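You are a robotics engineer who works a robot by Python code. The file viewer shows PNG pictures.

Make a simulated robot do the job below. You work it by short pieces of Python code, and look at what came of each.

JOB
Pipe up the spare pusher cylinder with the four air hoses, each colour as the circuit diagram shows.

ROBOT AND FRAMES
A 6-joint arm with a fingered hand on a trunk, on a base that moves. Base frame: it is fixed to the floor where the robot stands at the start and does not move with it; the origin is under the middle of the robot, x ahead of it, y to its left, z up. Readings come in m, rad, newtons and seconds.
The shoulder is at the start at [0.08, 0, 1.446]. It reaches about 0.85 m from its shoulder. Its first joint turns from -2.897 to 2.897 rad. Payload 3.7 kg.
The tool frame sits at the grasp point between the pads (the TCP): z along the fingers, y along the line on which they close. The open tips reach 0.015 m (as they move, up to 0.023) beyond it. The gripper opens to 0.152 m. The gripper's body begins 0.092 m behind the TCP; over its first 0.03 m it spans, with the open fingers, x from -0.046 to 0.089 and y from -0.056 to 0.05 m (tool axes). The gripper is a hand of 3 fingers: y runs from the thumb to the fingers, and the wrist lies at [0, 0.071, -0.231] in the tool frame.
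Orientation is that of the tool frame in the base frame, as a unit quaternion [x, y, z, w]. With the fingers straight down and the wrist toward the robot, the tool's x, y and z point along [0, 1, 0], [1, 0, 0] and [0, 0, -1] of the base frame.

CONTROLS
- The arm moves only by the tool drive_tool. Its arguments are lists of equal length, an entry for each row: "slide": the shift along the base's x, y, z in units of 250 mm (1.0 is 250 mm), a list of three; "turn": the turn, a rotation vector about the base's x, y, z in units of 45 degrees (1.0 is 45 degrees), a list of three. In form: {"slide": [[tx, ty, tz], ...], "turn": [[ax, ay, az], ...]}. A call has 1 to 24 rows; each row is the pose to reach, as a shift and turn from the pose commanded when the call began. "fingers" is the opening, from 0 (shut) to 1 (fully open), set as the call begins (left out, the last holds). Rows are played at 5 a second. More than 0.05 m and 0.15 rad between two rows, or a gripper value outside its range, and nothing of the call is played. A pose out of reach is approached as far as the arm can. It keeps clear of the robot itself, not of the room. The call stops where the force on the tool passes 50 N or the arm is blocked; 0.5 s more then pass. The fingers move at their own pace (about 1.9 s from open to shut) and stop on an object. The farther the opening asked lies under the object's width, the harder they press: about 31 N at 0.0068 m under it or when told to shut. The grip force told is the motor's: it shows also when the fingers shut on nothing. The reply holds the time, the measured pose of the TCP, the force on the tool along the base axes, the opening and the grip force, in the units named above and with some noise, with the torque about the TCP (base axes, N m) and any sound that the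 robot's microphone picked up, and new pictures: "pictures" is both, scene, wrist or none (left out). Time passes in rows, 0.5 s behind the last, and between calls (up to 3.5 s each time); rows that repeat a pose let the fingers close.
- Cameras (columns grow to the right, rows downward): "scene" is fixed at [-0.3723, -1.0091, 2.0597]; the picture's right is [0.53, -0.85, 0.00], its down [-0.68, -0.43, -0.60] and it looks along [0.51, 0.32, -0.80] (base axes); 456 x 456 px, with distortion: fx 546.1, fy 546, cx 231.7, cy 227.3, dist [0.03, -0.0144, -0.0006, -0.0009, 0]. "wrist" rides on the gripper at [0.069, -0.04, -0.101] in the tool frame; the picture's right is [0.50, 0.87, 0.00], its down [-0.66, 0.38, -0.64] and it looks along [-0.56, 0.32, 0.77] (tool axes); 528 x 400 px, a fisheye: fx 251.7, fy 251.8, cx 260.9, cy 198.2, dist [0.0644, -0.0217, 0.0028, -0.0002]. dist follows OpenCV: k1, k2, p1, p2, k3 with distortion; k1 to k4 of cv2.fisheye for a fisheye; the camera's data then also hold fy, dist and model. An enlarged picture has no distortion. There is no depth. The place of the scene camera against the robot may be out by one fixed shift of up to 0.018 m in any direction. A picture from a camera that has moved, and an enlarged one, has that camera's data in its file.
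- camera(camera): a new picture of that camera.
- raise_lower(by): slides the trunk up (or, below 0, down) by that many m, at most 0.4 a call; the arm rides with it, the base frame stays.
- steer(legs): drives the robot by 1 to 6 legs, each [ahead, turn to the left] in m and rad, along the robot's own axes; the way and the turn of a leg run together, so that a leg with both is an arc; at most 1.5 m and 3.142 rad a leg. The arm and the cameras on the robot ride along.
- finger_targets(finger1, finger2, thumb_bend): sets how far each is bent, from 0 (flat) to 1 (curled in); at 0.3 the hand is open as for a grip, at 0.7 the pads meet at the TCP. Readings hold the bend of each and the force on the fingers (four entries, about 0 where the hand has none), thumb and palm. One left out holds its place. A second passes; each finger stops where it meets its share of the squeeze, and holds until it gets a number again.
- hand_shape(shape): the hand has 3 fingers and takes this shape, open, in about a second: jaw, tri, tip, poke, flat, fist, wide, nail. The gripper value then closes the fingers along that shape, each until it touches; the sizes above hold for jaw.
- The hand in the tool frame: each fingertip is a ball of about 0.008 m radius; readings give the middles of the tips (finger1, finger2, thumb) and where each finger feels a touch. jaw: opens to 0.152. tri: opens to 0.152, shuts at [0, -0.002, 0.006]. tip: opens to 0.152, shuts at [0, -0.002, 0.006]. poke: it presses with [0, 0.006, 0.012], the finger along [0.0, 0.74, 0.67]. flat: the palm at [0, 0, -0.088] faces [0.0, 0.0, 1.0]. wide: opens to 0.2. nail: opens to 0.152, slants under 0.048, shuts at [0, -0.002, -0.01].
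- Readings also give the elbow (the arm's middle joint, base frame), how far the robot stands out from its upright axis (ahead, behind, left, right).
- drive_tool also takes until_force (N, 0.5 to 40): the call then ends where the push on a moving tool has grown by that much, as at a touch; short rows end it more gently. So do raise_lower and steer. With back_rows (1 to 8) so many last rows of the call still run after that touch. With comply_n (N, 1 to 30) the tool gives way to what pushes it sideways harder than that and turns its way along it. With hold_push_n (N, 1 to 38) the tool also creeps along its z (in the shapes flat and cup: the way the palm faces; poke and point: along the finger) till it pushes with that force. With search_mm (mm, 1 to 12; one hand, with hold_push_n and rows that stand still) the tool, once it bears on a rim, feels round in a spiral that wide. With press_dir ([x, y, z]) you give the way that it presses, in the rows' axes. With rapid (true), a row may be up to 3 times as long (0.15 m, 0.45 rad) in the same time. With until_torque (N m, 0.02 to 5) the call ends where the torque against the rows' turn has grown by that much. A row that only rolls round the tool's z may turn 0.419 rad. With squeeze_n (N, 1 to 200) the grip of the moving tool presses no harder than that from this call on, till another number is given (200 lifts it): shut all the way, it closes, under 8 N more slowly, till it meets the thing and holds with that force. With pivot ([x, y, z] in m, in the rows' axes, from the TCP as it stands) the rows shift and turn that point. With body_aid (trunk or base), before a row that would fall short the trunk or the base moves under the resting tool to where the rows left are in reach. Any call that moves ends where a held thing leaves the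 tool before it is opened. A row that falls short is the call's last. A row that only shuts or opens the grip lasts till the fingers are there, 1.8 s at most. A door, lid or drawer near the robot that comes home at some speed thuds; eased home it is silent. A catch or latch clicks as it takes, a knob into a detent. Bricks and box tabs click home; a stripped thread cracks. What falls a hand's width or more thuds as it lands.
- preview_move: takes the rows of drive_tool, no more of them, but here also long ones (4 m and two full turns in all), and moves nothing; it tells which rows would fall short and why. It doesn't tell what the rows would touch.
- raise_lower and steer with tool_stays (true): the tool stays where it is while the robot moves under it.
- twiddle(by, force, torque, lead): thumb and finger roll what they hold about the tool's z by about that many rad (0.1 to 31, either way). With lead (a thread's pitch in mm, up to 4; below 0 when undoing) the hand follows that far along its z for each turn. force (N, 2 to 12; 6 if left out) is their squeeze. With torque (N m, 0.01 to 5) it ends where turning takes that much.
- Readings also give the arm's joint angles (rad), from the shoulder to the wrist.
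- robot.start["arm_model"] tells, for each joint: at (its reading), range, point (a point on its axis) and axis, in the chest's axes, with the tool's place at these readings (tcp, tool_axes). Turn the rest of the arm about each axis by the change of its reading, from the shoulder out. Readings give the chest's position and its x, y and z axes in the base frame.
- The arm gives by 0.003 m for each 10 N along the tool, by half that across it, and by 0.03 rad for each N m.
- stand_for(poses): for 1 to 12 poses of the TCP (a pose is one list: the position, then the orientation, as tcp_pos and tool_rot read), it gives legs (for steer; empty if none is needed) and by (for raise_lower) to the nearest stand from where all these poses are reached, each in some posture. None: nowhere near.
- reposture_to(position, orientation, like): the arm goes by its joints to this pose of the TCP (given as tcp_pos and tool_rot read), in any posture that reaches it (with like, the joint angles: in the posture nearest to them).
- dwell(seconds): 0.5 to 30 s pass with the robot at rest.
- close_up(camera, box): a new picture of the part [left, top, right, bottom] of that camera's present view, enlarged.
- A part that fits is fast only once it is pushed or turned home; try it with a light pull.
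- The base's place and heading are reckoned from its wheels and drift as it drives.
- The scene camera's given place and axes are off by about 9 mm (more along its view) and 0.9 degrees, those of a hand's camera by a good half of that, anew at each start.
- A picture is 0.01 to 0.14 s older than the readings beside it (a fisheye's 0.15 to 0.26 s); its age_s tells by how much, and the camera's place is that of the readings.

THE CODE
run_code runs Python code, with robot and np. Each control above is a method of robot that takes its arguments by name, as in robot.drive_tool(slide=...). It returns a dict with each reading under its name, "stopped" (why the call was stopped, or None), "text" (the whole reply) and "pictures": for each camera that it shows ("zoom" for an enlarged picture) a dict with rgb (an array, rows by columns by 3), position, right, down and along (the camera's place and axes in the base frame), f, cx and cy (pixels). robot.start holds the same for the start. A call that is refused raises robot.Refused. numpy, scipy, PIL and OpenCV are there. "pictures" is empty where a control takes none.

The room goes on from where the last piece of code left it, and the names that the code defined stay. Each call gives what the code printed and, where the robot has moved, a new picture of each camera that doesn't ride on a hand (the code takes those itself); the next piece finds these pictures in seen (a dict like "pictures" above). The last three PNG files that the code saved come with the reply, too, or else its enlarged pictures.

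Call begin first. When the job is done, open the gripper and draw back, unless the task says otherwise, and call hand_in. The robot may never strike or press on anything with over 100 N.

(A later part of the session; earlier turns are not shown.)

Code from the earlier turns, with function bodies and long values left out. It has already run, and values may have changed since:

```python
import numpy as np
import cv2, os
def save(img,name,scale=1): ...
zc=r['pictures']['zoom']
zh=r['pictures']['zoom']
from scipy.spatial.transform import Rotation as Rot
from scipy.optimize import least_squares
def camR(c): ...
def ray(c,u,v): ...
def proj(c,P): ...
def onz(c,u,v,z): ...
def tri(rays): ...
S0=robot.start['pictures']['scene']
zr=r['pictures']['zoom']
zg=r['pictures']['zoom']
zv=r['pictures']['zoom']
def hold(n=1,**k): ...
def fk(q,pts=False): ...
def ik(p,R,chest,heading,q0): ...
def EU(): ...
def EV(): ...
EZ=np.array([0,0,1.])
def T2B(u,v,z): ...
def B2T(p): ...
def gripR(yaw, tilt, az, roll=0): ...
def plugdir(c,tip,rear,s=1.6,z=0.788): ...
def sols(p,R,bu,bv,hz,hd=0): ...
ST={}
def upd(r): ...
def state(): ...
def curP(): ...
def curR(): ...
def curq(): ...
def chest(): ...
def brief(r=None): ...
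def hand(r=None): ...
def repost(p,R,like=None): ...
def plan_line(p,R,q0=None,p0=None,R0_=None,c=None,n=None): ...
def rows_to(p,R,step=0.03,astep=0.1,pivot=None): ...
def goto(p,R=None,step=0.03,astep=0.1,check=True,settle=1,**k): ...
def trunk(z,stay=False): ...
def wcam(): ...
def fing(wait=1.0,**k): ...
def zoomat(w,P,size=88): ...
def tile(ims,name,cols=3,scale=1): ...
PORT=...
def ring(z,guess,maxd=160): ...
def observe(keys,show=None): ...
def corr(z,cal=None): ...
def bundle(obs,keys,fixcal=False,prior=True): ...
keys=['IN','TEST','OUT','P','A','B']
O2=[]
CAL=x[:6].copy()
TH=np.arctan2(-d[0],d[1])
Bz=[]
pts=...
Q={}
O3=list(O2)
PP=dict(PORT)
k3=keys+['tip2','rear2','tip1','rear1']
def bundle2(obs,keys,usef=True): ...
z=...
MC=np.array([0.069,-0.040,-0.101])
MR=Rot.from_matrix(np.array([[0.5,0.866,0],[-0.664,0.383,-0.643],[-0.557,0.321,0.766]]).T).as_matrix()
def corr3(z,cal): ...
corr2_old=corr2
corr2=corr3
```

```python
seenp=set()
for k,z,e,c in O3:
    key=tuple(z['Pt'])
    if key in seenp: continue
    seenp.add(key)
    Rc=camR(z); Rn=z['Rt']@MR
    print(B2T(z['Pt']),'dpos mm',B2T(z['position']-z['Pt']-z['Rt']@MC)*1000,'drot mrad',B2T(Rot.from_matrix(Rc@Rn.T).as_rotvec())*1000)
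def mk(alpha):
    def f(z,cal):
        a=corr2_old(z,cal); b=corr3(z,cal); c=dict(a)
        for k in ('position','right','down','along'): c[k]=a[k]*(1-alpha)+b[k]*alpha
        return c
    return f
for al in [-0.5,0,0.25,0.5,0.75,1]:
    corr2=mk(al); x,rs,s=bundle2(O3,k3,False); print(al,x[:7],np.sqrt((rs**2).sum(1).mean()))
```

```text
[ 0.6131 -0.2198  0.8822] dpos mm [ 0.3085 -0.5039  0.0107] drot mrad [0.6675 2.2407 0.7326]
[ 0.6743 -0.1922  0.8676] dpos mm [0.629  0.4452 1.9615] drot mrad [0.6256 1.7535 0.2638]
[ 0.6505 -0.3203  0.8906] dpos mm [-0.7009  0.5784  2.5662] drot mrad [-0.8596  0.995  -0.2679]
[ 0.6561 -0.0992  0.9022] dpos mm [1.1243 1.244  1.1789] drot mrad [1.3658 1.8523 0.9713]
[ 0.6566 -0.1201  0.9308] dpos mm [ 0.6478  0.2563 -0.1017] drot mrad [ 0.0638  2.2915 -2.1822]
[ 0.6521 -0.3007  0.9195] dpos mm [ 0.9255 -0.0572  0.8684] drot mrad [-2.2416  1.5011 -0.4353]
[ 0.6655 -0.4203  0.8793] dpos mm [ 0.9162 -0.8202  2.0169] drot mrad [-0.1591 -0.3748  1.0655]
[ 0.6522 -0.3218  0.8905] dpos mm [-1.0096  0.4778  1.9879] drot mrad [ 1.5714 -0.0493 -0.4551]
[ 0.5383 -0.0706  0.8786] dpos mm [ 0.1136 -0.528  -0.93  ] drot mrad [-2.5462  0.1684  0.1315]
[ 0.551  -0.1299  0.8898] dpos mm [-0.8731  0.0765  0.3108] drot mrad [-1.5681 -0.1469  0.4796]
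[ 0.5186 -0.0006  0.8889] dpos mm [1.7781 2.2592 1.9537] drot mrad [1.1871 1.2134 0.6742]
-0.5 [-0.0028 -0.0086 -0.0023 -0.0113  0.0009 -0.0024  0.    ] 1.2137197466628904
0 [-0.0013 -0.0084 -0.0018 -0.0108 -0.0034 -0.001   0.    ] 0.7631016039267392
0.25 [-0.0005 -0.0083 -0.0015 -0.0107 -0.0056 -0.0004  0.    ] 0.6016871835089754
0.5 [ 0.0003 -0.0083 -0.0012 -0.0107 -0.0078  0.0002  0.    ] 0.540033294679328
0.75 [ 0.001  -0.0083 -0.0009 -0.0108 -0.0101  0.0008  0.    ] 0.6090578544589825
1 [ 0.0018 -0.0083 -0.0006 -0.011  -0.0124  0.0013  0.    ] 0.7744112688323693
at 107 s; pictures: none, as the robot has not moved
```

```python
corr2=mk(0.5); x,rs,s=bundle2(O3,k3,False); CAL=x[:6].copy()
for i,k in enumerate(k3):
    PP[k]=x[7+3*i:10+3*i].copy(); print(k,B2T(PP[k]))
    if k in PORT: PORT[k]=PP[k].copy()
def C(z): return mk(0.5)(z,np.r_[CAL,0])
def Cpose(z,p,R):
    z=dict(z); z['Pt']=p; z['Rt']=R; return corr3(z,np.r_[CAL,0])
def colmask(rgb,col):
    hsv=cv2.cvtColor(cv2.GaussianBlur(rgb,(0,0),0.8),cv2.COLOR_RGB2HSV).astype(int); H,S,V=hsv[...,0],hsv[...,1],hsv[...,2]
    if col=='blue': m=(H>98)&(H<118)&(S>80)
    if col=='red': m=((H<8)|(H>170))&(S>100)
    if col=='green': m=(H>48)&(H<76)&(S>90)
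    if col=='yellow': m=(H>18)&(H<30)&(S>130)
    return m.astype(np.uint8)
def blob(z,col,guess,k=21):
    m=cv2.morphologyEx(colmask(z['rgb'],col),cv2.MORPH_OPEN,cv2.getStructuringElement(cv2.MORPH_ELLIPSE,(k,k)))
    n,l,st,cen=cv2.connectedComponentsWithStats(m); g=proj(C(z),guess)
    i=1+np.argmin(np.linalg.norm(cen[1:]-g,axis=1)); return cen[i]
G=(PP['tip2']*0.37+PP['rear2']*0.63)
goto(T2B(0.555,-0.08,0.86),gripR(-5,32,-30)); state()
p=T2B(0.555,-0.08,0.86); R=curR()
for d in [(0,0,0),(0.01,0,0),(0,0.01,0),(-0.01,0,0),(0,-0.01,0),(0,0,0.01),(0,0,-0.01),(0.002,0,0),(0.002,0,0),(0,0.002,0),(0,0.002,0),(-0.004,-0.004,0)]:
    dd=T2B(*d); upd(robot.drive_tool(slide=[list(dd/0.25)]*3,turn=[[0,0,0]]*3)); p=p+dd
    w=wcam(); z=zoomat(w,G,88); c=blob(z,'blue',G)
    print(d,'read-cmd',B2T(curP()-p)*1000,'cam-cmd',B2T(z['position']-R@MC-p)*1000,'plug by cmd',B2T(onz(Cpose(z,p,R),*c,0.807))[:2]*1000)
```

```text
IN [0.7245 0.0096 0.84  ]
TEST [ 0.7241 -0.16    0.84  ]
OUT [ 0.7245 -0.2196  0.84  ]
P [ 0.7236 -0.3846  0.8411]
A [ 0.7232 -0.4385  0.8424]
B [ 0.7227 -0.4924  0.8429]
tip2 [ 0.6033 -0.0825  0.8072]
rear2 [ 0.5517 -0.0781  0.8064]
tip1 [ 0.6067 -0.0441  0.8073]
rear1 [ 0.5551 -0.0394  0.8067]
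(0, 0, 0) read-cmd [-0.1907  1.6976  1.    ] cam-cmd [-0.5448  2.3769  3.0446] plug by cmd [571.2123 -81.4635]
(0.01, 0, 0) read-cmd [0.2847 2.4238 1.7   ] cam-cmd [-1.7761  3.0172  1.7446] plug by cmd [571.4545 -81.544 ]
(0, 0.01, 0) read-cmd [-0.1721  1.272   1.8   ] cam-cmd [-0.8381  1.1621  3.4446] plug by cmd [571.2636 -80.7047]
(-0.01, 0, 0) read-cmd [0.007  1.0476 2.3   ] cam-cmd [0.5889 0.8246 3.9446] plug by cmd [571.0208 -81.3359]
(0, -0.01, 0) read-cmd [0.0326 1.6854 0.7   ] cam-cmd [1.2445 1.5177 2.4446] plug by cmd [570.3009 -82.3203]
(0, 0, 0.01) read-cmd [-0.6219  1.1838  1.9   ] cam-cmd [-1.0953  2.1383  2.3446] plug by cmd [571.2509 -81.5075]
(0, 0, -0.01) read-cmd [-0.729   1.6823  0.3   ] cam-cmd [0.7216 0.964  2.1446] plug by cmd [570.9135 -81.8199]
(0.002, 0, 0) read-cmd [-0.1414  1.496   1.    ] cam-cmd [0.7003 1.9307 1.4446] plug by cmd [571.4592 -81.5003]
(0.002, 0, 0) read-cmd [1.275  0.9061 1.1   ] cam-cmd [-0.483   1.3038  2.1446] plug by cmd [571.4386 -81.932 ]
(0, 0.002, 0) read-cmd [-1.4566  2.1907  1.6   ] cam-cmd [0.1742 2.3135 1.5446] plug by cmd [570.8679 -80.989 ]
(0, 0.002, 0) read-cmd [-0.3556  0.6679  2.2   ] cam-cmd [-0.3979  2.1363  2.7446] plug by cmd [571.4013 -80.9362]
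(-0.004, -0.004, 0) read-cmd [0.4118 2.0678 1.4   ] cam-cmd [0.5869 1.7775 3.7446] plug by cmd [570.394  -82.2093]
at 118 s; pictures: scene, 238_zoom.png, 241_zoom.png, 244_zoom.png
```

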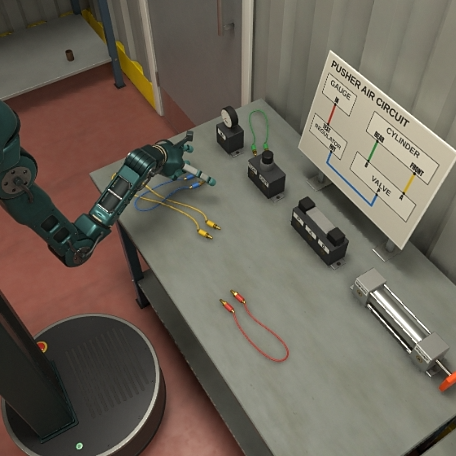

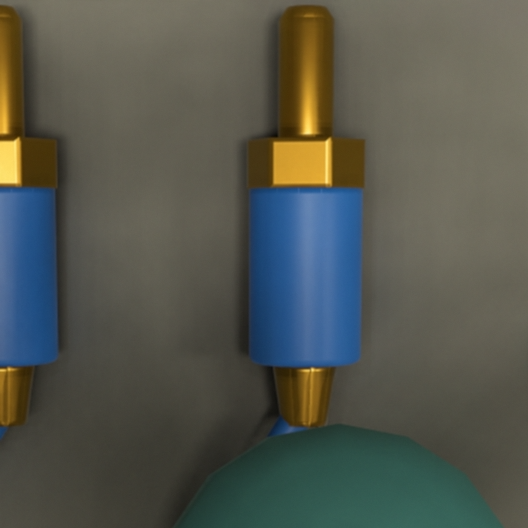

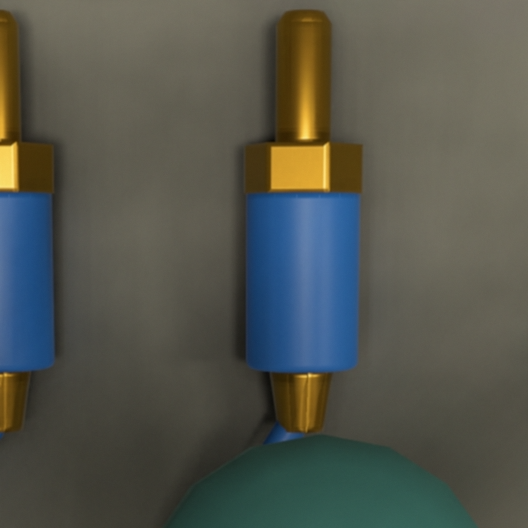

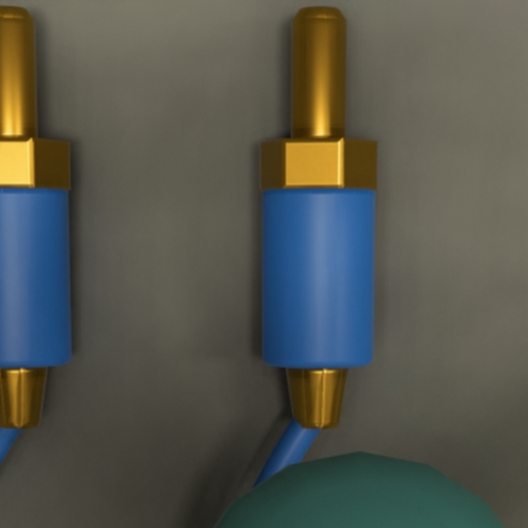

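```python
CMD={'p':p+T2B(0,0.0016,0.0018),'R':R.copy(),'n':6}
def fuse(reset=False):
    if reset: CMD['n']=0
    CMD['n']=min(CMD['n']+1,6); g=1/CMD['n']
    CMD['p']=CMD['p']+g*(curP()-CMD['p']); CMD['R']=Rot.from_rotvec(g*Rot.from_matrix(curR()@CMD['R'].T).as_rotvec()).as_matrix()@CMD['R']
def drive(ds,rvs=None,nofuse=False,**k):
    ds=np.array(ds,float); rvs=np.zeros_like(ds) if rvs is None else np.array(rvs,float)
    r=upd(robot.drive_tool(slide=(ds/0.25).tolist(),turn=(rvs/(np.pi/4)).tolist(),**k))
    CMD['p']=CMD['p']+ds[-1]; CMD['R']=Rot.from_rotvec(rvs[-1]).as_matrix()@CMD['R']
    off=np.linalg.norm(curP()-CMD['p'])
    if r['stopped'] or 'hold_push_n' in k or 'comply_n' in k: fuse(True)
    elif nofuse: pass
    elif off>0.005: print('off by',off); fuse(True)
    else: fuse()
    return r
PINCH=np.array([0.0076,-0.0044,0.006])
def goto(p,R=None,step=0.03,astep=0.1,check=True,settle=1,tp=None,**k):
    # tp: tool-frame point that is brought to p along a straight line
    R=CMD['R'] if R is None else R; p=np.array(p,float); tp=np.zeros(3) if tp is None else tp
    if check:
        q,e,j,el=plan_line(p-R@tp,R)
        if e>2e-3 or j>0.7 or el<0.885: raise Exception(f'bad path e={e:.4f} jump={j:.2f} elbow={el:.3f} q={q}')
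    while True:
        p0=CMD['p']; Ra=CMD['R']; a=p0+Ra@tp
        rv=Rot.from_matrix(R@Ra.T).as_rotvec(); d=p-a
        n=max(1,int(np.ceil(max(np.linalg.norm(d)/step,np.linalg.norm(rv)/astep)))); m=min(n,22)
        ss=[(i+1)/n for i in range(m)]
        if m==n: ss+=[1.0]*settle
        ds=[a+d*s-Rot.from_rotvec(rv*s).as_matrix()@Ra@tp-p0 for s in ss]
        r=drive(ds,[rv*s for s in ss],**k)
        if r['stopped'] or m==n: break
    if r['stopped']: print('STOPPED',r['stopped'])
    return r
def gop(u,v,z,yaw,tilt=32,roll=0,**k): return goto(T2B(u,v,z),gripR(yaw,tilt,-30,roll),tp=PINCH,**k)
def rel(du=0,dv=0,dz=0,**k): return goto(CMD['p']+T2B(du,dv,dz),check=False,**k)
def pinchT(): return B2T(CMD['p']+CMD['R']@PINCH)
def trunk(z,stay=False):
    by=z-ST['chest position'][2]
    r=upd(robot.raise_lower(by=float(by),**(dict(tool_stays=True) if stay else {}))); fuse(True); return r
def wcam():
    w=robot.camera(camera='wrist')['pictures']['wrist']; w['Rt']=CMD['R'].copy(); w['Pt']=CMD['p'].copy(); return w
def C(z): return mk(0.85)(z,np.r_[CAL,0])
def zoomat(w,P,size=88):
    u,v=proj(C(w),P); h=size/2
    u=np.clip(u,h,528-h); v=np.clip(v,h,400-h)
    z=robot.close_up(camera='wrist',box=[float(u-h),float(v-h),float(u+h),float(v+h)])['pictures']['zoom']
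    z['Rt']=w['Rt']; z['Pt']=w['Pt']; return z
fing(finger1=0.652,thumb_bend=0.652,wait=1.5); hand()
gop(0.63,-0.16,0.85,-5); gop(0.63,-0.16,0.822,-5); brief()
r=rel(dz=-0.022,step=0.001,until_force=2.0); brief(); hand(); print(pinchT())
state(); brief()
w=wcam(); z=zoomat(w,CMD['p']+CMD['R']@PINCH,130); tile([w['rgb'],z['rgb']],'a.png',2,1.4)
```

```text
bend [0.65, 1.0, 0.66] ff [0.0, 0.1, 0.1, 0.1, 0.0, 0.1] tips [[0.0165, 0.0088, 0.0062], [0.0177, -0.0112, -0.0471], [0.0004, -0.0108, 0.0002]] gf 0.1
t 122.4 tcpT [ 0.6187 -0.16    0.8208] F [-0.05, -0.24, -0.1] q [-0.021, 0.211, 0.0, 1.695, 0.634, -1.026, 1.899] stop None chestz 1.2702
STOPPED stopped in row 15: the force on the tool changed by as much as was asked; the commanded pose now lies on the row's line, as far along as the tool got
t 126.0 tcpT [ 0.6196 -0.1591  0.8112] F [-0.05, -0.24, -0.1] q [-0.019, 0.206, 0.0, 1.663, 0.649, -0.997, 1.869] stop stopped in row 15: the force on the tool changed by as much as was asked; the commanded pose now lies on the row's line, as far along as the tool got chestz 1.2702
   >> touch: [[0.0106, 0.0121, 0.0161], -, -]
   >> stopped in row 15: the force on the tool changed by as much as was asked; the commanded pose now lies on the row's line, as far along as the tool got
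bend [0.65, 1.0, 0.66] ff [0.8, 0.0, 0.0, 0.0, 0.0, 0.0] tips [[0.0145, 0.0084, 0.0051], [0.0177, -0.0112, -0.0471], [0.0004, -0.0108, 0.0002]] gf 0.3
[ 0.6302 -0.1601  0.8108]
t 126.5 tcpT [ 0.6196 -0.1588  0.8114] F [-0.57, 0.44, 1.62] q [-0.019, 0.206, 0.0, 1.663, 0.649, -0.997, 1.871] stop None chestz 1.2702
   >> touch: [[0.0126, 0.0125, 0.0163], -, -]
at 126 s; pictures: scene, a.png
```

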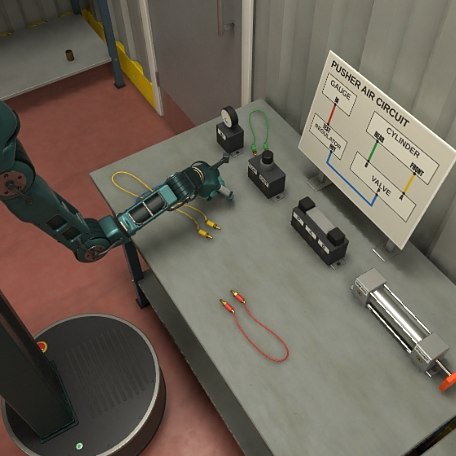

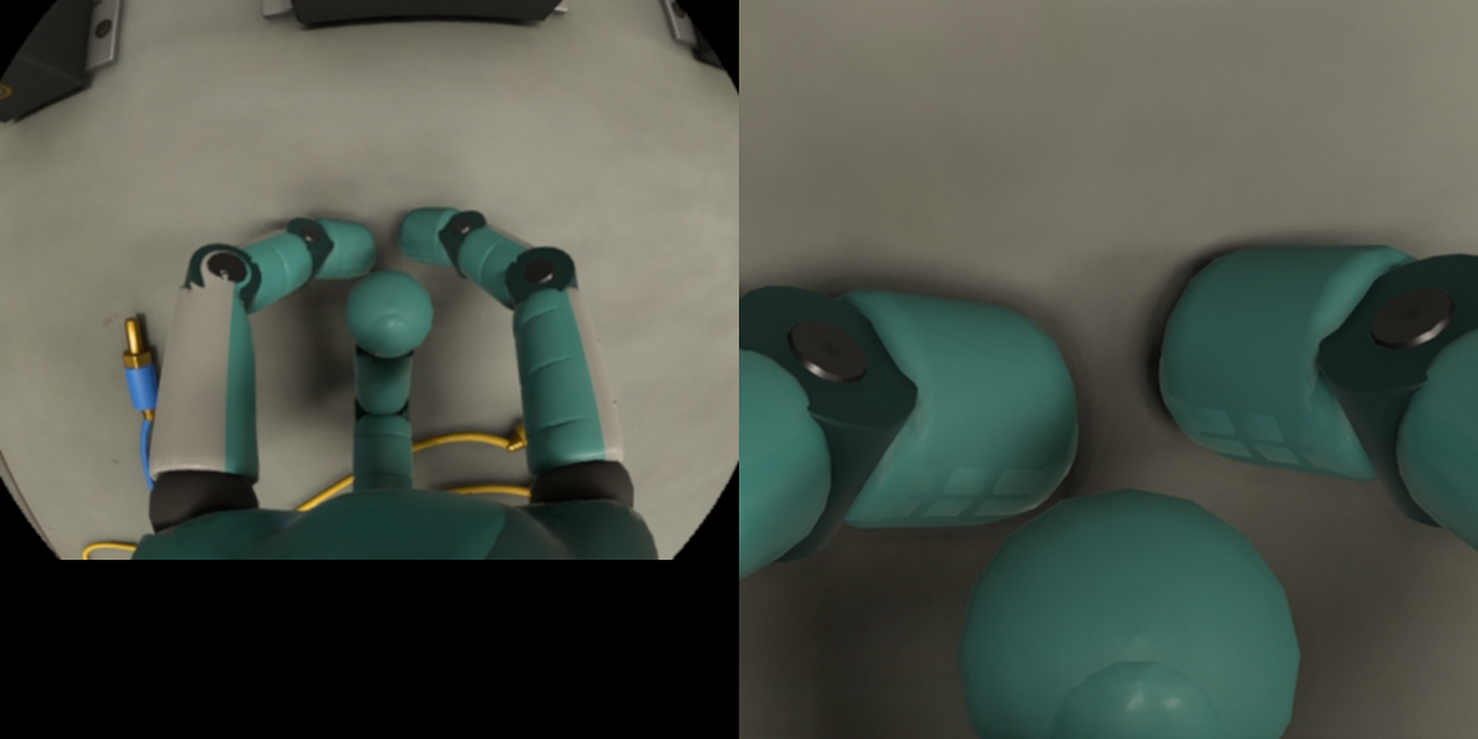

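```python
rel(dz=0.05)
for b in [0.5,0.55,0.6,0.62,0.64,0.66,0.68,0.7]:
    fing(thumb_bend=b,wait=1.0); print(b,ST['bend'],ST['fingertips'][2])
fing(thumb_bend=0.62,finger1=0.62,wait=1.0); hand()
for b in [0.9,0.8,0.3]:
    fing(finger2=b,wait=2.0); hand()
fing(thumb_bend=0.62,wait=1.0); hand()
fing(finger2=1.0,wait=2.0); hand()
```

```text
0.5 [0.65, 1.0, 0.41] [-0.0001, -0.0386, 0.0026]
0.55 [0.65, 1.0, 0.56] [0.0006, -0.0297, 0.0016]
0.6 [0.65, 1.0, 0.61] [-0.0001, -0.0201, 0.0006]
0.62 [0.65, 1.0, 0.63] [0.0003, -0.0171, 0.001]
0.64 [0.65, 1.0, 0.65] [-0.0002, -0.0127, 0.0013]
0.66 [0.65, 1.0, 0.67] [0.0002, -0.0088, 0.001]
0.68 [0.65, 1.0, 0.69] [-0.0002, -0.0064, 0.0016]
0.7 [0.65, 1.0, 0.73] [0.0, -0.003, 0.0007]
bend [0.62, 1.0, 0.63] ff [0.0, 0.0, 0.0, 0.0, 0.0, 0.0] tips [[0.0199, 0.0119, 0.006], [0.0177, -0.0112, -0.0471], [0.0004, -0.0164, 0.0006]] gf 0.1
bend [0.62, 0.9, 0.63] ff [0.0, 0.0, 0.1, 0.0, 0.0, 0.1] tips [[0.0199, 0.0119, 0.006], [0.0164, -0.0089, -0.028], [0.0004, -0.0164, 0.0006]] gf 0.1
bend [0.62, 0.8, 0.62] ff [0.0, 0.1, 0.0, 0.0, 0.0, 0.1] tips [[0.0199, 0.0119, 0.006], [0.0068, -0.0045, -0.0085], [0.0002, -0.0228, 0.0058]] gf 0.1
bend [0.62, 0.3, 0.62] ff [0.0, 0.0, 0.0, 0.0, 0.1, 0.1] tips [[0.0199, 0.0119, 0.006], [-0.0731, 0.0417, 0.0063], [0.0002, -0.0228, 0.0058]] gf 0.1
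bend [0.62, 0.3, 0.62] ff [0.0, 0.1, 0.1, 0.0, 0.0, 0.0] tips [[0.0199, 0.0119, 0.006], [-0.0731, 0.0417, 0.0063], [0.0002, -0.0228, 0.0058]] gf 0.1
bend [0.62, 1.0, 0.63] ff [0.0, 0.0, 0.0, 0.1, 0.0, 0.0] tips [[0.0199, 0.0119, 0.006], [0.0201, -0.011, -0.0474], [0.0002, -0.0165, 0.0004]] gf 0.0
at 159 s; pictures: scene
```

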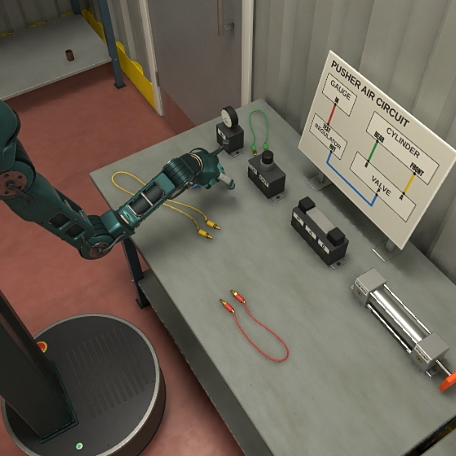

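```python
SO=[('IN',zg,(134/1.6,315/1.6)),('TEST',zg,(345/1.6,548/1.6)),('OUT',zg,(425/1.6,636/1.6)),('P',zv,(172/1.6,295/1.6)),('A',zv,(276/1.6,410/1.6)),('B',zv,(384/1.6,530/1.6)),
    ('tip1',zh,(558/1.6,213.5/1.6)),('rear1',zh,(471/1.6,246/1.6)),('tip2',zh,(589/1.6,261.5/1.6)),('rear2',zh,(502/1.6,293/1.6))]
SC=np.zeros(6)
def CS(z,x=None):
    x=SC if x is None else x; c=dict(z); D=Rot.from_rotvec(x[3:]).as_matrix(); c['position']=z['position']+x[:3]
    for k in ('right','down','along'): c[k]=D@z[k]
    return c
def res(x):
    out=[]
    for k,z,p in SO:
        o,d=ray(CS(z,x),*p); out+=list(np.cross(PP[k]-o,d)/0.0008)
    return np.r_[out,x[:3]/0.015,x[3:]/0.02]
s=least_squares(res,np.zeros(6)); SC=s.x; print(SC,np.linalg.norm(s.fun[:-6].reshape(-1,3),axis=1)*0.8)
ZT=0.800; ZP=0.807
for k,p in dict(REAR=(191/1.6,172/1.6),FRONT=(500/1.6,515/1.6)).items():
    o,d=ray(CS(zc),*p); P=o+d*((0.7236-o@EU())/(d@EU())); print(k,B2T(P)); PORT[k]=P
def projN(c,P):
    p=(P-c['position'])@np.linalg.inv(camR(c)).T
    x=p[...,0]/p[...,2]; y=p[...,1]/p[...,2]
    if c.get('model')=='radial':
        k=c['dist']; r2=x*x+y*y; s=1+k[0]*r2+k[1]*r2*r2
        x,y=x*s+2*k[2]*x*y+k[3]*(r2+2*x*x),y*s+k[2]*(r2+2*y*y)+2*k[3]*x*y
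    if c.get('model')=='fisheye':
        k=c['dist']; r=np.hypot(p[...,0],p[...,1])+1e-12; t=np.arctan2(r,p[...,2]); td=t*(1+k[0]*t**2+k[1]*t**4+k[2]*t**6+k[3]*t**8); x=td*p[...,0]/r; y=td*p[...,1]/r
    return (c['cx']+c['f']*x).astype(np.float32),(c['cy']+c.get('fy',c['f'])*y).astype(np.float32)
def topmap(name,u0=0.28,u1=0.80,v0=0.16,v1=-0.55,res=0.0006,z=0.804,cams=None):
    us=np.arange(u1,u0,-res); vs=np.arange(v0,v1,-res); V,U=np.meshgrid(vs,us)
    P=U[...,None]*EU()+V[...,None]*EV()+z*EZ
    out=np.zeros(P.shape[:2]+(3,),np.uint8)
    if cams is None:
        X,Y=projN(CS(S0),P); x0,x1,y0,y1=max(0,X.min()),min(456,X.max()),max(0,Y.min()),min(456,Y.max())
        nx=int(np.ceil((x1-x0)/120)); ny=int(np.ceil((y1-y0)/120)); cams=[]
        for i in range(nx):
            for j in range(ny):
                a=x0+(x1-x0)*i/nx; b=y0+(y1-y0)*j/ny; box=[max(0,a-4),max(0,b-4),min(456,a+(x1-x0)/nx+4),min(456,b+(y1-y0)/ny+4)]
                cams.append(CS(robot.close_up(camera='scene',box=[float(t) for t in box])['pictures']['zoom']))
    for c in cams:
        X,Y=projN(c,P); H,W=c['rgb'].shape[:2]; m=(X>=0)&(X<W-1)&(Y>=0)&(Y<H-1)
        im=cv2.remap(c['rgb'],X,Y,cv2.INTER_LINEAR); out[m]=im[m]
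    for u in np.arange(np.ceil(u0/0.05)*0.05,u1,0.05):
        y=int((u1-u)/res); cv2.line(out,(0,y),(12,y),(255,255,255),1); cv2.putText(out,f'{u:.2f}',(14,y+4),0,0.45,(255,255,255),1)
        for v in np.arange(np.ceil(v1/0.05)*0.05,v0,0.05):
            x=int((v0-v)/res); cv2.circle(out,(x,y),1,(255,255,255),-1)
    for v in np.arange(np.ceil(v1/0.05)*0.05,v0,0.05):
        x=int((v0-v)/res); cv2.putText(out,f'{v:.2f}',(x-18,out.shape[0]-6),0,0.45,(255,255,255),1)
    save(out,name)
topmap('a.png',0.28,1.05,0.18,-0.95,0.0008,cams=[CS(S0),CS(zh),CS(zr),CS(zg),CS(zv),CS(zc)])
```

```text
[ 0.015   0.0245 -0.0021 -0.0099  0.0018  0.0235] [0.9798 0.9757 1.1618 0.7262 0.562  1.5545 0.8423 0.3149 0.962  1.0848]
REAR [ 0.7236 -0.6442  0.8418]
FRONT [ 0.7236 -0.855   0.8422]
at 159 s; pictures: a.png
```

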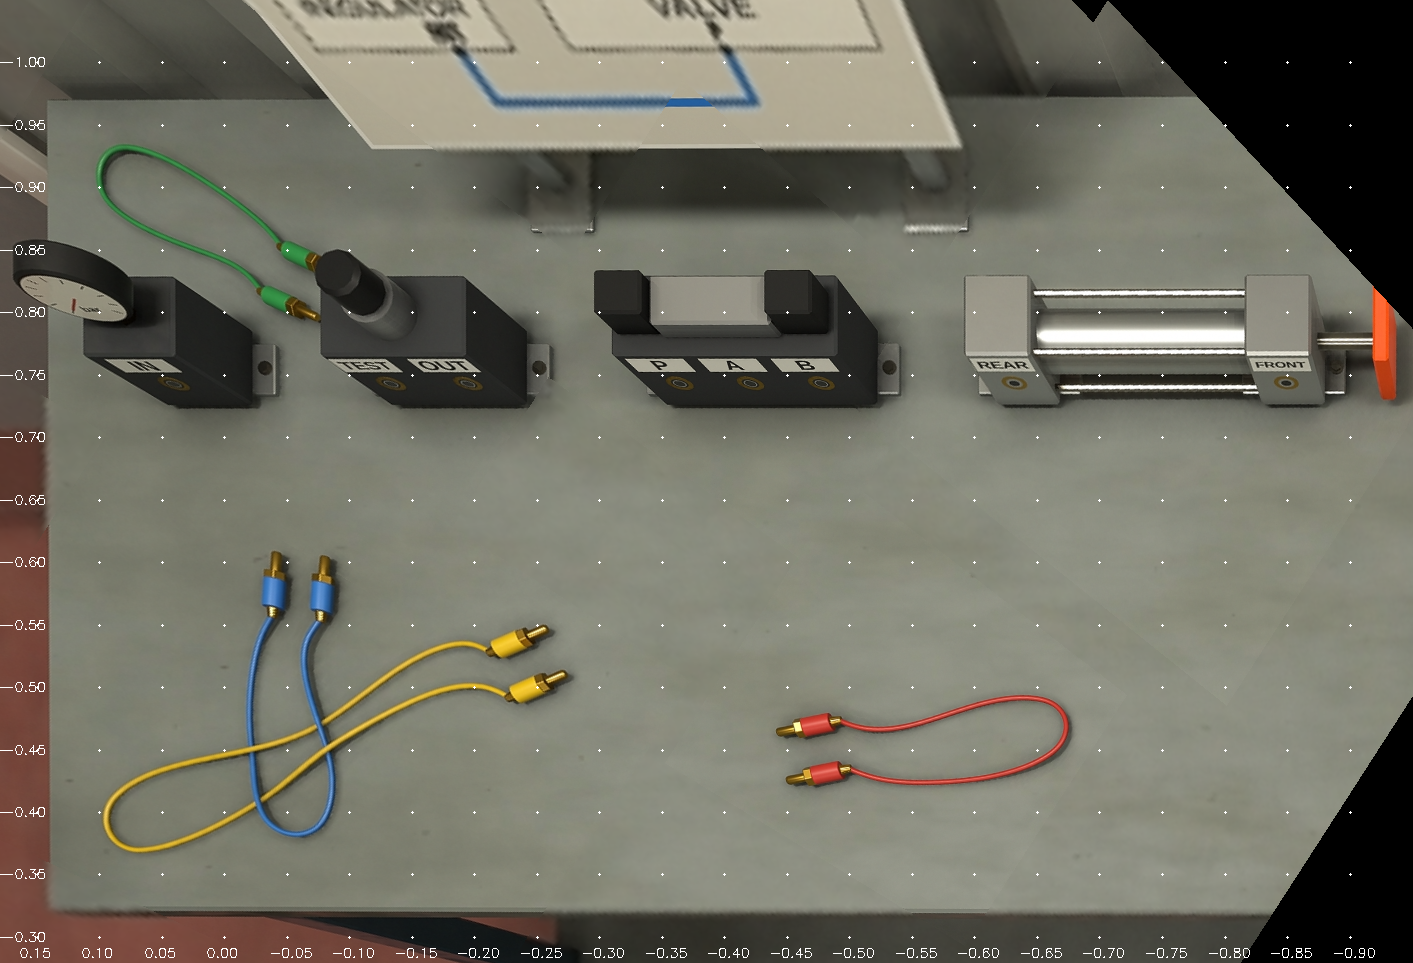

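```python
F0=np.array([0.866,-0.5,0]); S0_=np.array([0.494,0.858,0.144]); F0/=np.linalg.norm(F0); S0_-=F0*(S0_@F0); S0_/=np.linalg.norm(S0_); Z0_=np.cross(F0,S0_)
GM=np.array([F0,S0_,Z0_]).T
PINCH=np.array([0.0086,-0.005,0.0035])
def GR(yaw,tilt=32,roll=0):
    a=TH+np.radians(yaw); F=np.array([np.cos(a),np.sin(a),0]); t=np.radians(tilt)
    z=F*np.sin(t)-EZ*np.cos(t); f=F*np.cos(t)+EZ*np.sin(t); s=np.cross(z,f)
    return Rot.from_rotvec(F*np.radians(roll)).as_matrix()@np.array([f,s,z]).T@GM.T
ORG=np.zeros(3); TH0=TH
def PTB(u,v,z): return ORG+T2B(u,v,z)
def TP(p): return B2T(np.array(p)-ORG)
def gop(u,v,z,yaw,tilt=32,roll=0,**k): return goto(PTB(u,v,z),GR(yaw,tilt,roll),tp=PINCH,**k)
def pinchT(): return TP(CMD['p']+CMD['R']@PINCH)
def preopen(d=0.0): return fing(finger1=0.61-d,thumb_bend=0.573-d,wait=1.0)
def tipsT():
    t=np.array(ST['fingertips']); return [TP(CMD['p']+CMD['R']@t[i]) for i in (2,0)]
preopen(); hand()
tip=TP(PP['tip2']); re=TP(PP['rear2']); d=(tip-re)[:2]; d/=np.linalg.norm(d); yaw=np.degrees(np.arctan2(d[1],d[0])); g=tip[:2]-d*0.036; print(g,yaw)
gop(g[0],g[1],0.84,yaw); gop(g[0],g[1],0.828,yaw); brief(); print(tipsT())
w=wcam(); z=zoomat(w,PTB(g[0]+0.008,g[1],0.807),130); 
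im=z['rgb'].copy()
for P in [PP['tip2'],PP['rear2'],CMD['p']+CMD['R']@PINCH]+[PTB(*t) for t in tipsT()]:
    cv2.circle(im,tuple(int(a) for a in proj(C(z),P)),3,(255,0,0),-1)
tile([w['rgb'],im],'a.png',2,1.4)
```

```text
bend [0.61, 1.0, 0.58] ff [0.0, 0.0, 0.0, 0.1, 0.0, 0.0] tips [[0.0215, 0.0133, 0.006], [0.0201, -0.011, -0.0474], [-0.0001, -0.0256, 0.0011]] gf 0.0
[ 0.5674 -0.0794] -4.872273856274529
t 162.9 tcpT [ 0.5566 -0.0777  0.8255] F [0.09, 0.07, 0.12] q [-0.377, 0.094, 0.0, 1.89, 0.134, -0.995, 2.332] stop None chestz 1.2702
[array([ 0.5719, -0.0573,  0.8287]), array([ 0.5667, -0.1018,  0.8296])]
at 163 s; pictures: scene, a.png
```

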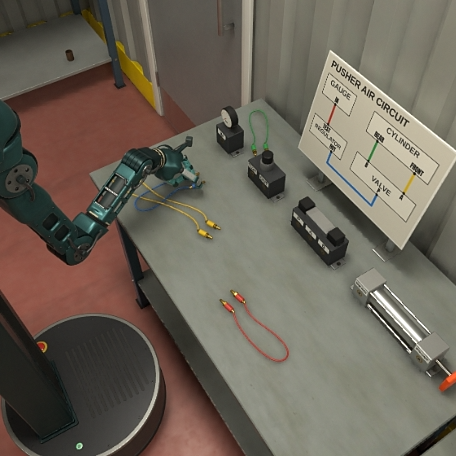

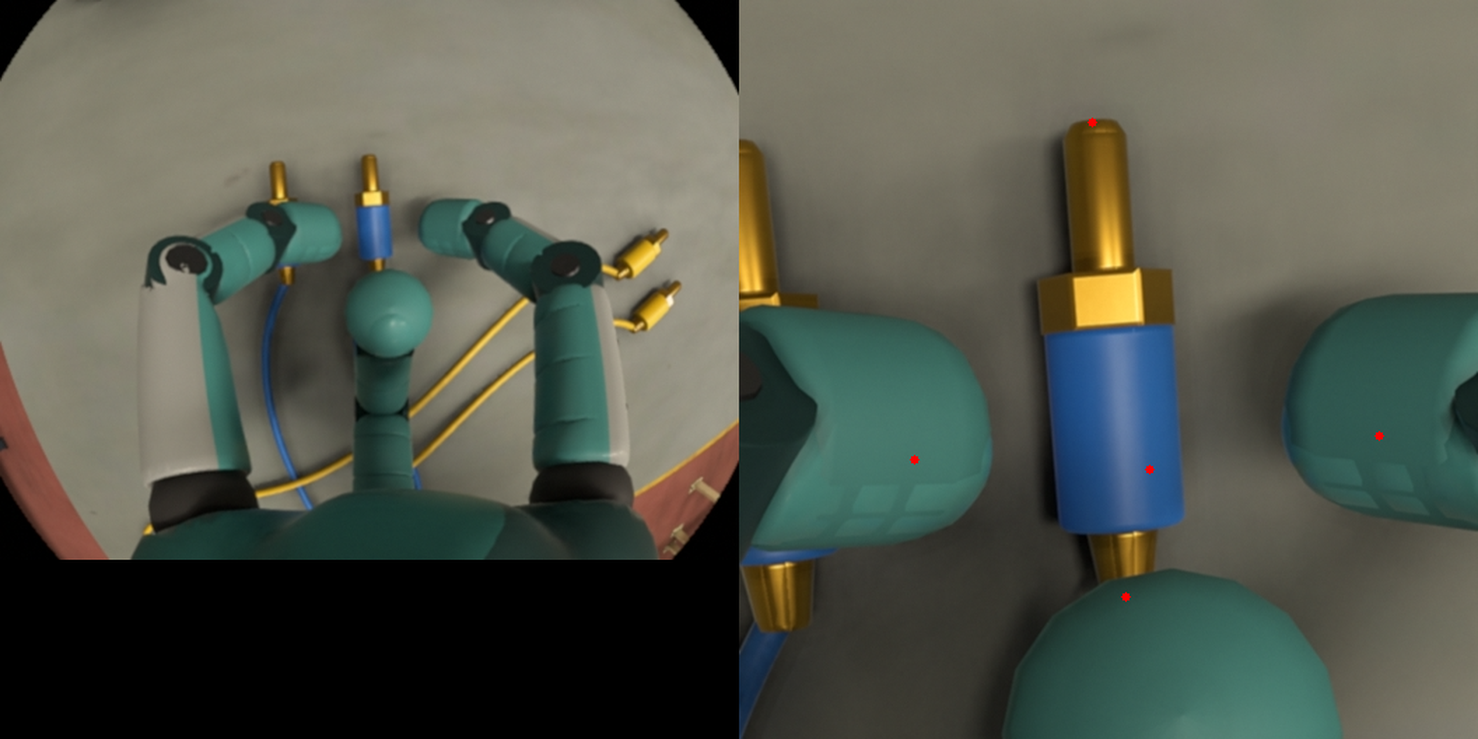

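```python
def look(name='a.png',size=130,fwd=0.008):
    w=wcam(); z=zoomat(w,CMD['p']+CMD['R']@(PINCH+F0*fwd+Z0_*fwd*0.6),size); tile([w['rgb'],z['rgb']],name,2,1.4); return z
r=gop(g[0],g[1],0.812,yaw,step=0.002,until_force=3.0); state(); brief(); hand(); print(pinchT())
look('a.png')
r=fing(finger1=0.70,thumb_bend=0.665,wait=1.0); brief(); hand()
z1=look('b.png')
```

```text
t 165.7 tcpT [ 0.5561 -0.0776  0.8082] F [-0.16, -0.41, -0.22] q [-0.379, 0.079, 0.0, 1.847, 0.14, -0.935, 2.323] stop None chestz 1.2702
bend [0.61, 1.0, 0.58] ff [0.0, 0.1, 0.0, 0.0, 0.1, 0.1] tips [[0.0215, 0.0133, 0.006], [0.0201, -0.011, -0.0474], [0.0, -0.0254, 0.0002]] gf 0.1
[ 0.5672 -0.0793  0.8117]
t 168.2 tcpT [ 0.5562 -0.0802  0.8145] F [-1.19, -0.05, 7.56] q [-0.379, 0.079, 0.0, 1.857, 0.134, -0.939, 2.321] stop None chestz 1.2715
   >> touch: [[0.0012, 0.0058, 0.0172], -, -]
bend [0.71, 1.0, 0.36] ff [10.6, 0.1, 0.1, 0.0, 0.2, 0.0] tips [[0.0031, 0.0023, 0.0067], [0.0201, -0.011, -0.0474], [0.0003, -0.0302, 0.0068]] gf 5.3
at 168 s; pictures: scene, a.png, b.png
```

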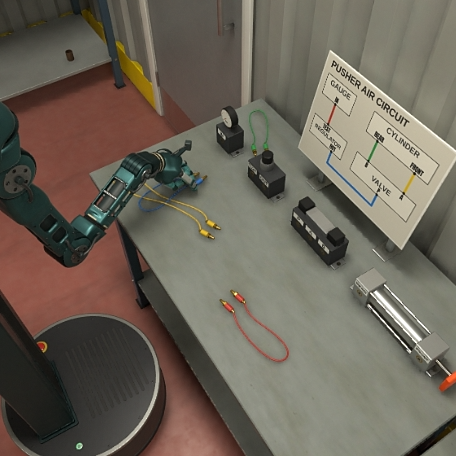

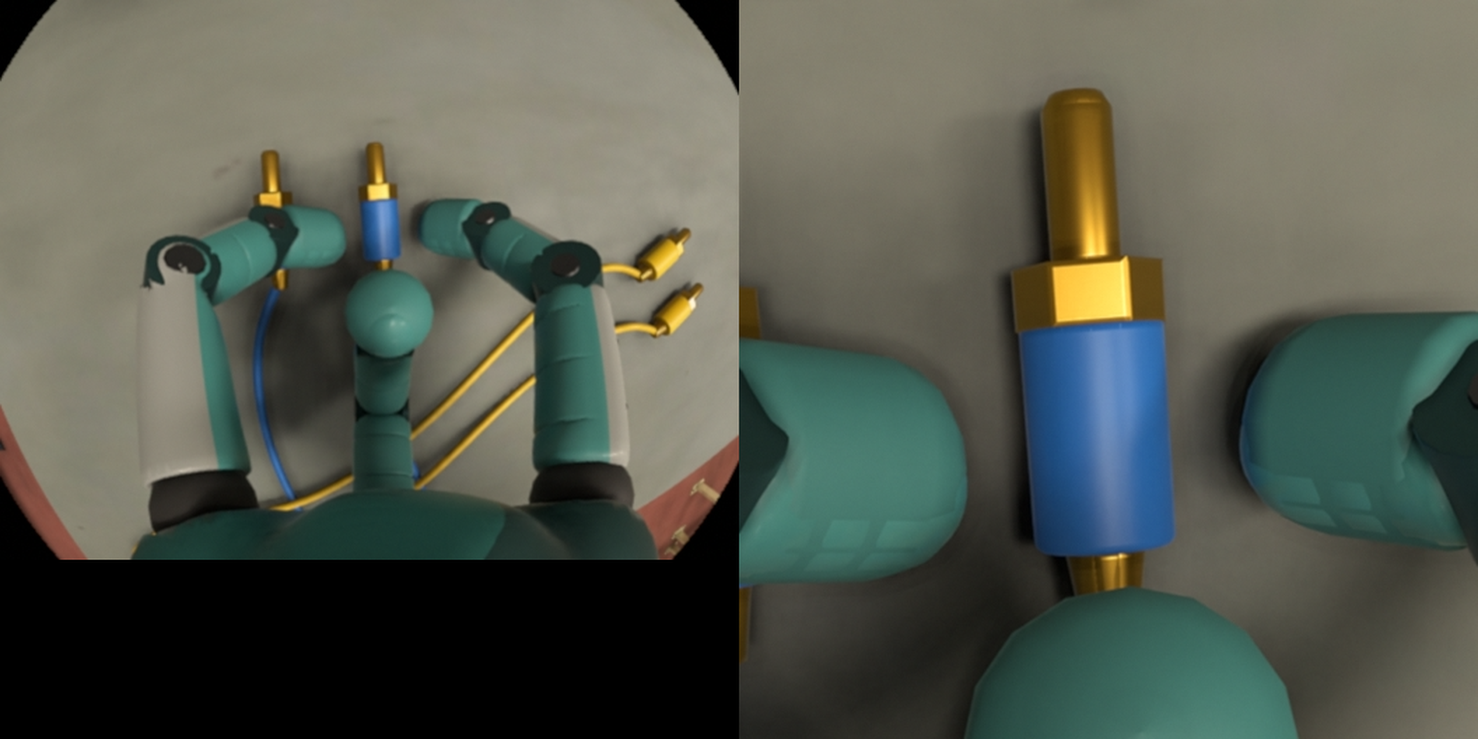

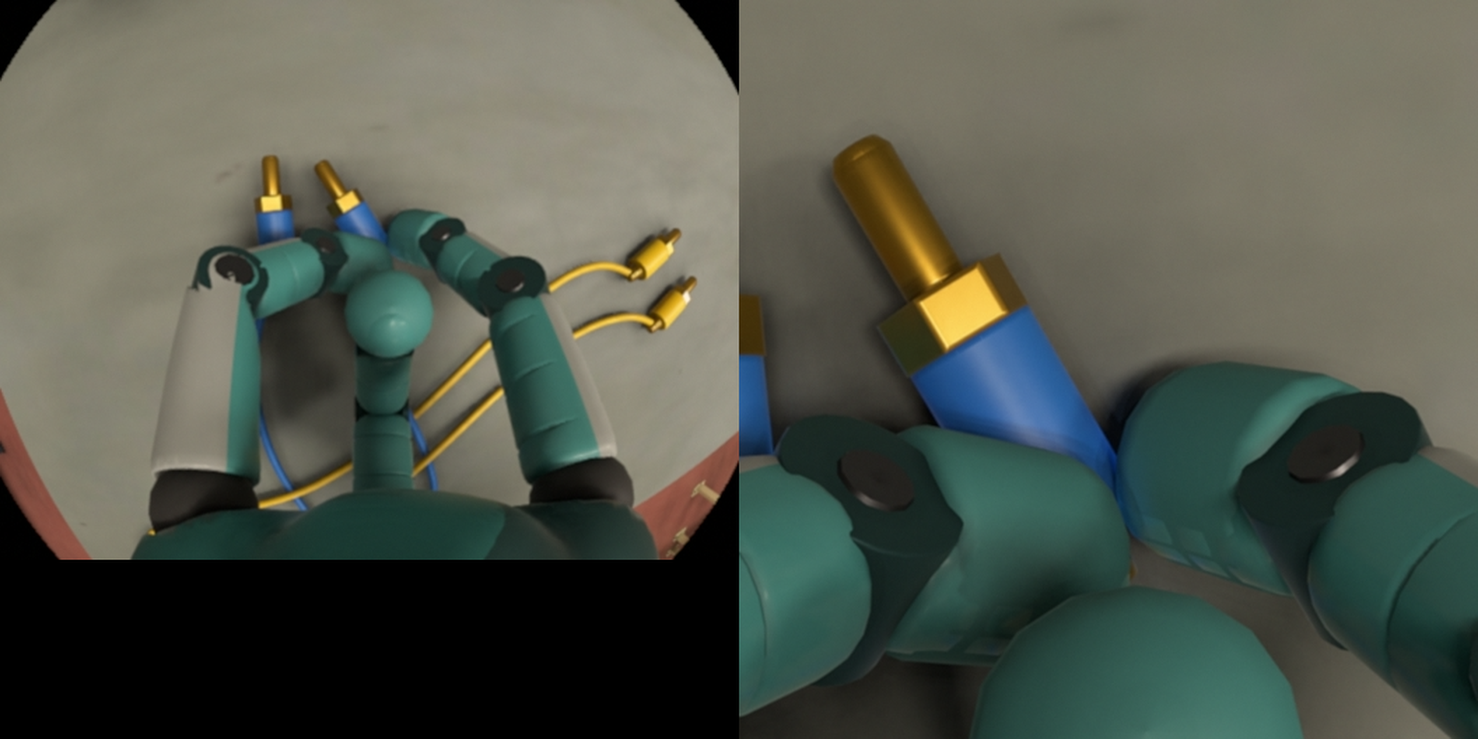

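```python
state(); brief(); hand(); look('a.png')
rel(dz=0.006,nofuse=True); preopen(0.02); rel(dz=0.025); state(); brief(); hand(); look('b.png',200)
```

```text
t 170.0 tcpT [ 0.5564 -0.08    0.8148] F [-2.18, -0.78, 9.87] q [-0.38, 0.08, 0.0, 1.857, 0.131, -0.941, 2.323] stop None chestz 1.2714
   >> touch: [[0.0013, 0.0057, 0.0162], -, -]
bend [0.71, 1.0, 0.67] ff [9.5, 0.0, 0.1, 0.0, 0.0, 0.1] tips [[0.0031, 0.0023, 0.0067], [0.0201, -0.011, -0.0474], [-0.0002, -0.0101, 0.0004]] gf 5.1
t 173.9 tcpT [ 0.5581 -0.0772  0.8399] F [-0.19, 0.0, 0.28] q [-0.377, 0.106, 0.0, 1.932, 0.131, -1.049, 2.339] stop None chestz 1.2721
bend [0.59, 1.0, 0.57] ff [0.1, 0.0, 0.0, 0.1, 0.1, 0.0] tips [[0.0244, 0.0151, 0.0058], [0.0201, -0.011, -0.0474], [-0.0002, -0.0297, 0.0009]] gf 0.0
at 174 s; pictures: scene, a.png, b.png
```

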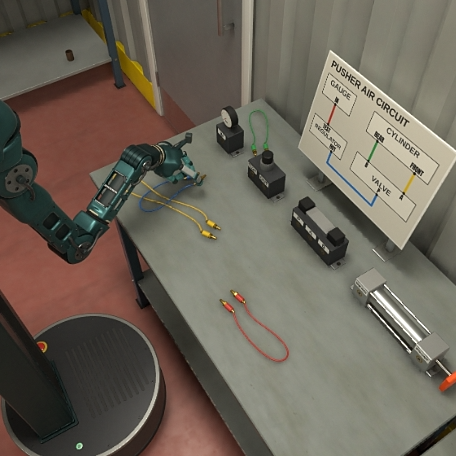

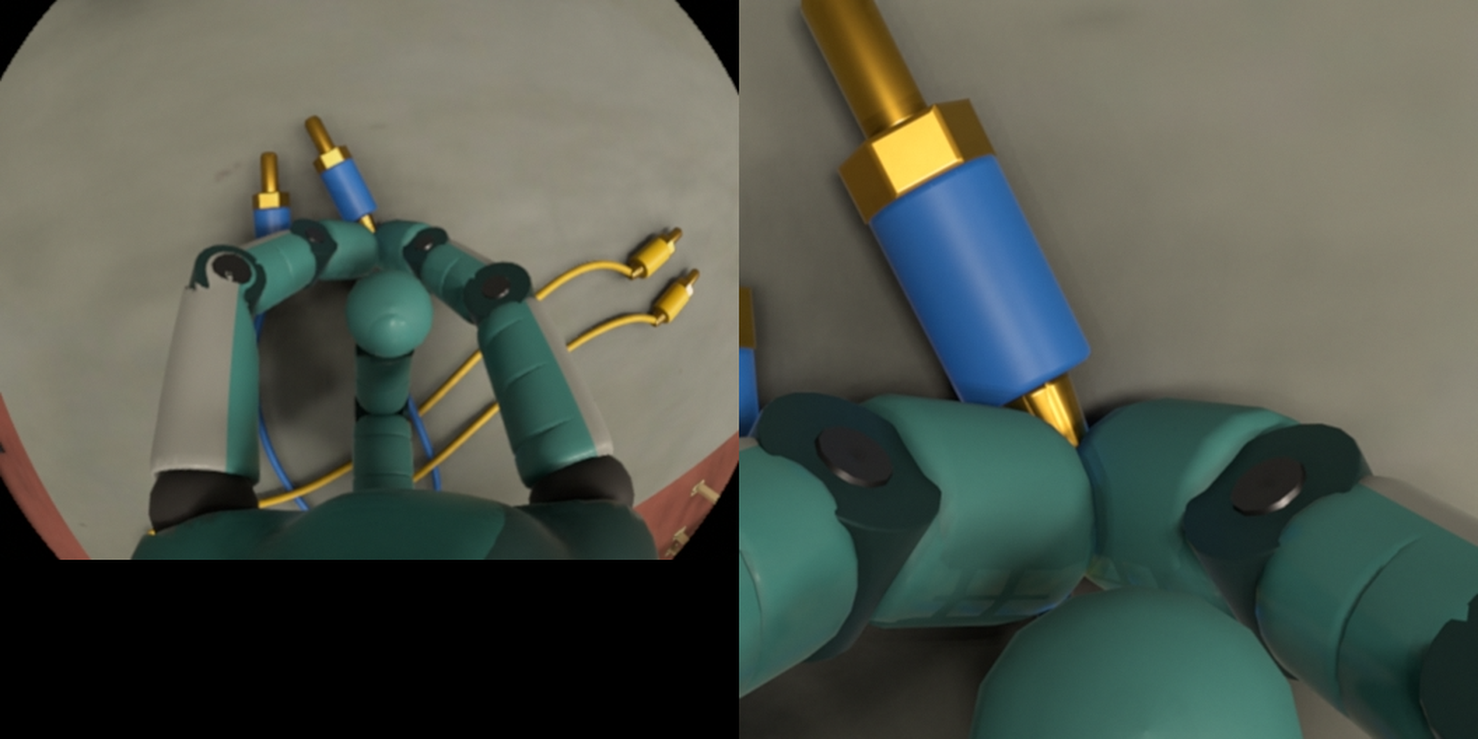

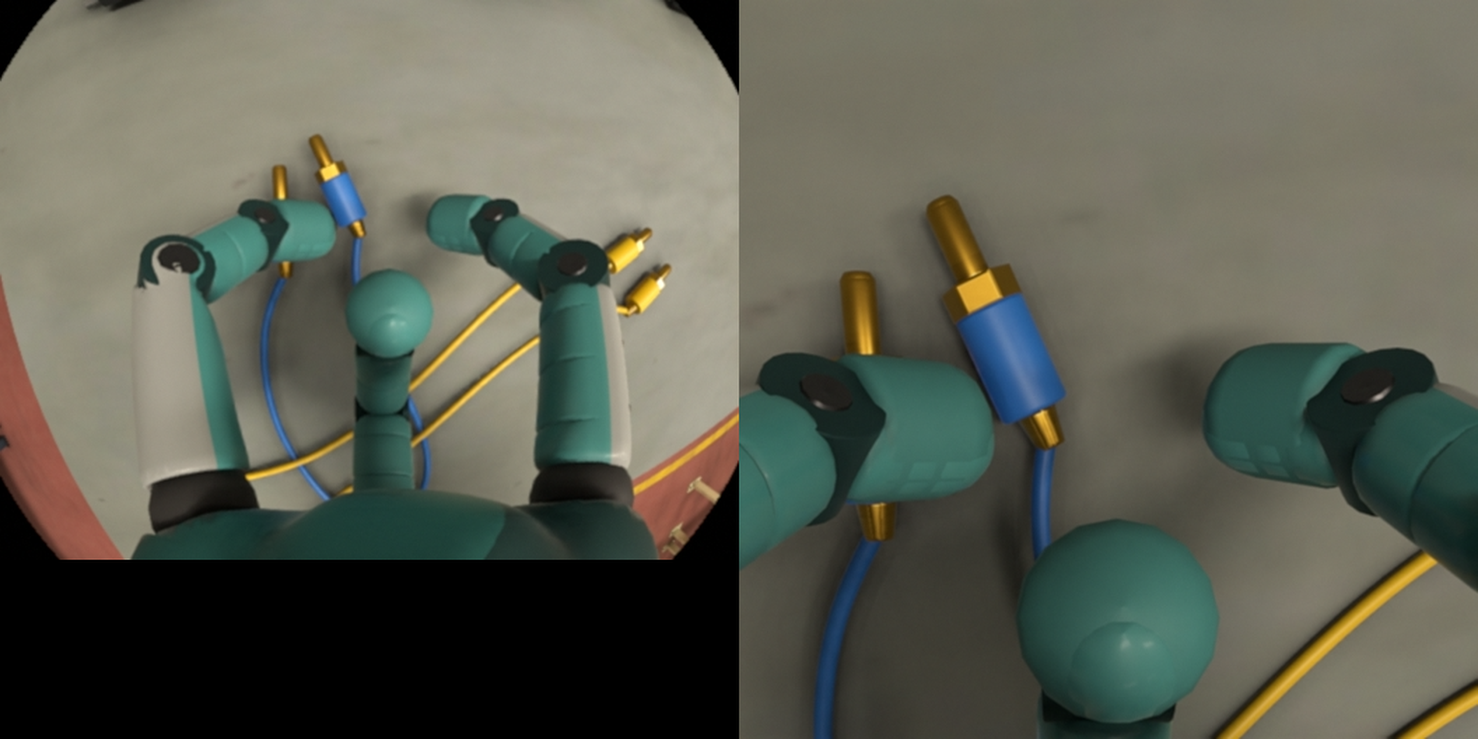

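```python
rel(dz=0.04)
ims=[];FZ=[]
for f2,tb in [(1.0,0.603),(0.8,0.638)]:
    fing(finger2=f2,wait=1.5); fing(finger1=0.64,thumb_bend=tb,wait=1.5); hand()
    w=wcam(); z=zoomat(w,CMD['p']+CMD['R']@PINCH,280); FZ.append(z); ims.append(z['rgb'])
tile(ims,'a.png',2,1.5)
fing(finger2=0.3,wait=1.5); fing(finger1=0.3,wait=1.0); fing(thumb_bend=1.0,wait=2.0); hand()
for b in [0.6,0.64,0.68]:
    fing(finger1=b,finger2=b,wait=1.5); hand()
look('b.png',200)
```

```text
bend [0.64, 1.0, 0.61] ff [0.0, 0.0, 0.1, 0.0, 0.1, 0.0] tips [[0.0173, 0.0104, 0.0064], [0.0201, -0.011, -0.0474], [0.0005, -0.0212, 0.0016]] gf 0.0
bend [0.64, 0.8, 0.63] ff [0.1, 0.0, 0.0, 0.0, 0.0, 0.1] tips [[0.0173, 0.0104, 0.0064], [0.0069, -0.004, -0.0095], [0.0002, -0.0208, 0.0065]] gf 0.0
bend [0.3, 0.3, 1.0] ff [0.1, 0.0, 0.1, 0.1, 0.0, 0.0] tips [[0.0738, 0.042, 0.0062], [-0.0718, 0.042, 0.0053], [-0.0001, 0.0283, -0.0435]] gf 0.0
bend [0.6, 0.6, 1.0] ff [0.1, 0.0, 0.1, 0.1, 0.0, 0.0] tips [[0.0239, 0.0143, 0.0057], [-0.0224, 0.0142, 0.0062], [-0.0006, 0.0289, -0.0399]] gf 0.0
bend [0.64, 0.64, 1.0] ff [0.0, 0.1, 0.0, 0.1, 0.0, 0.0] tips [[0.017, 0.0106, 0.0061], [-0.0165, 0.01, 0.0063], [-0.0006, 0.0289, -0.0399]] gf 0.1
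bend [0.68, 0.68, 1.0] ff [0.1, 0.0, 0.0, 0.0, 0.0, 0.1] tips [[0.0097, 0.0066, 0.0057], [-0.0107, 0.0061, 0.0055], [-0.0006, 0.0289, -0.0399]] gf 0.0
at 200 s; pictures: scene, a.png, b.png
```

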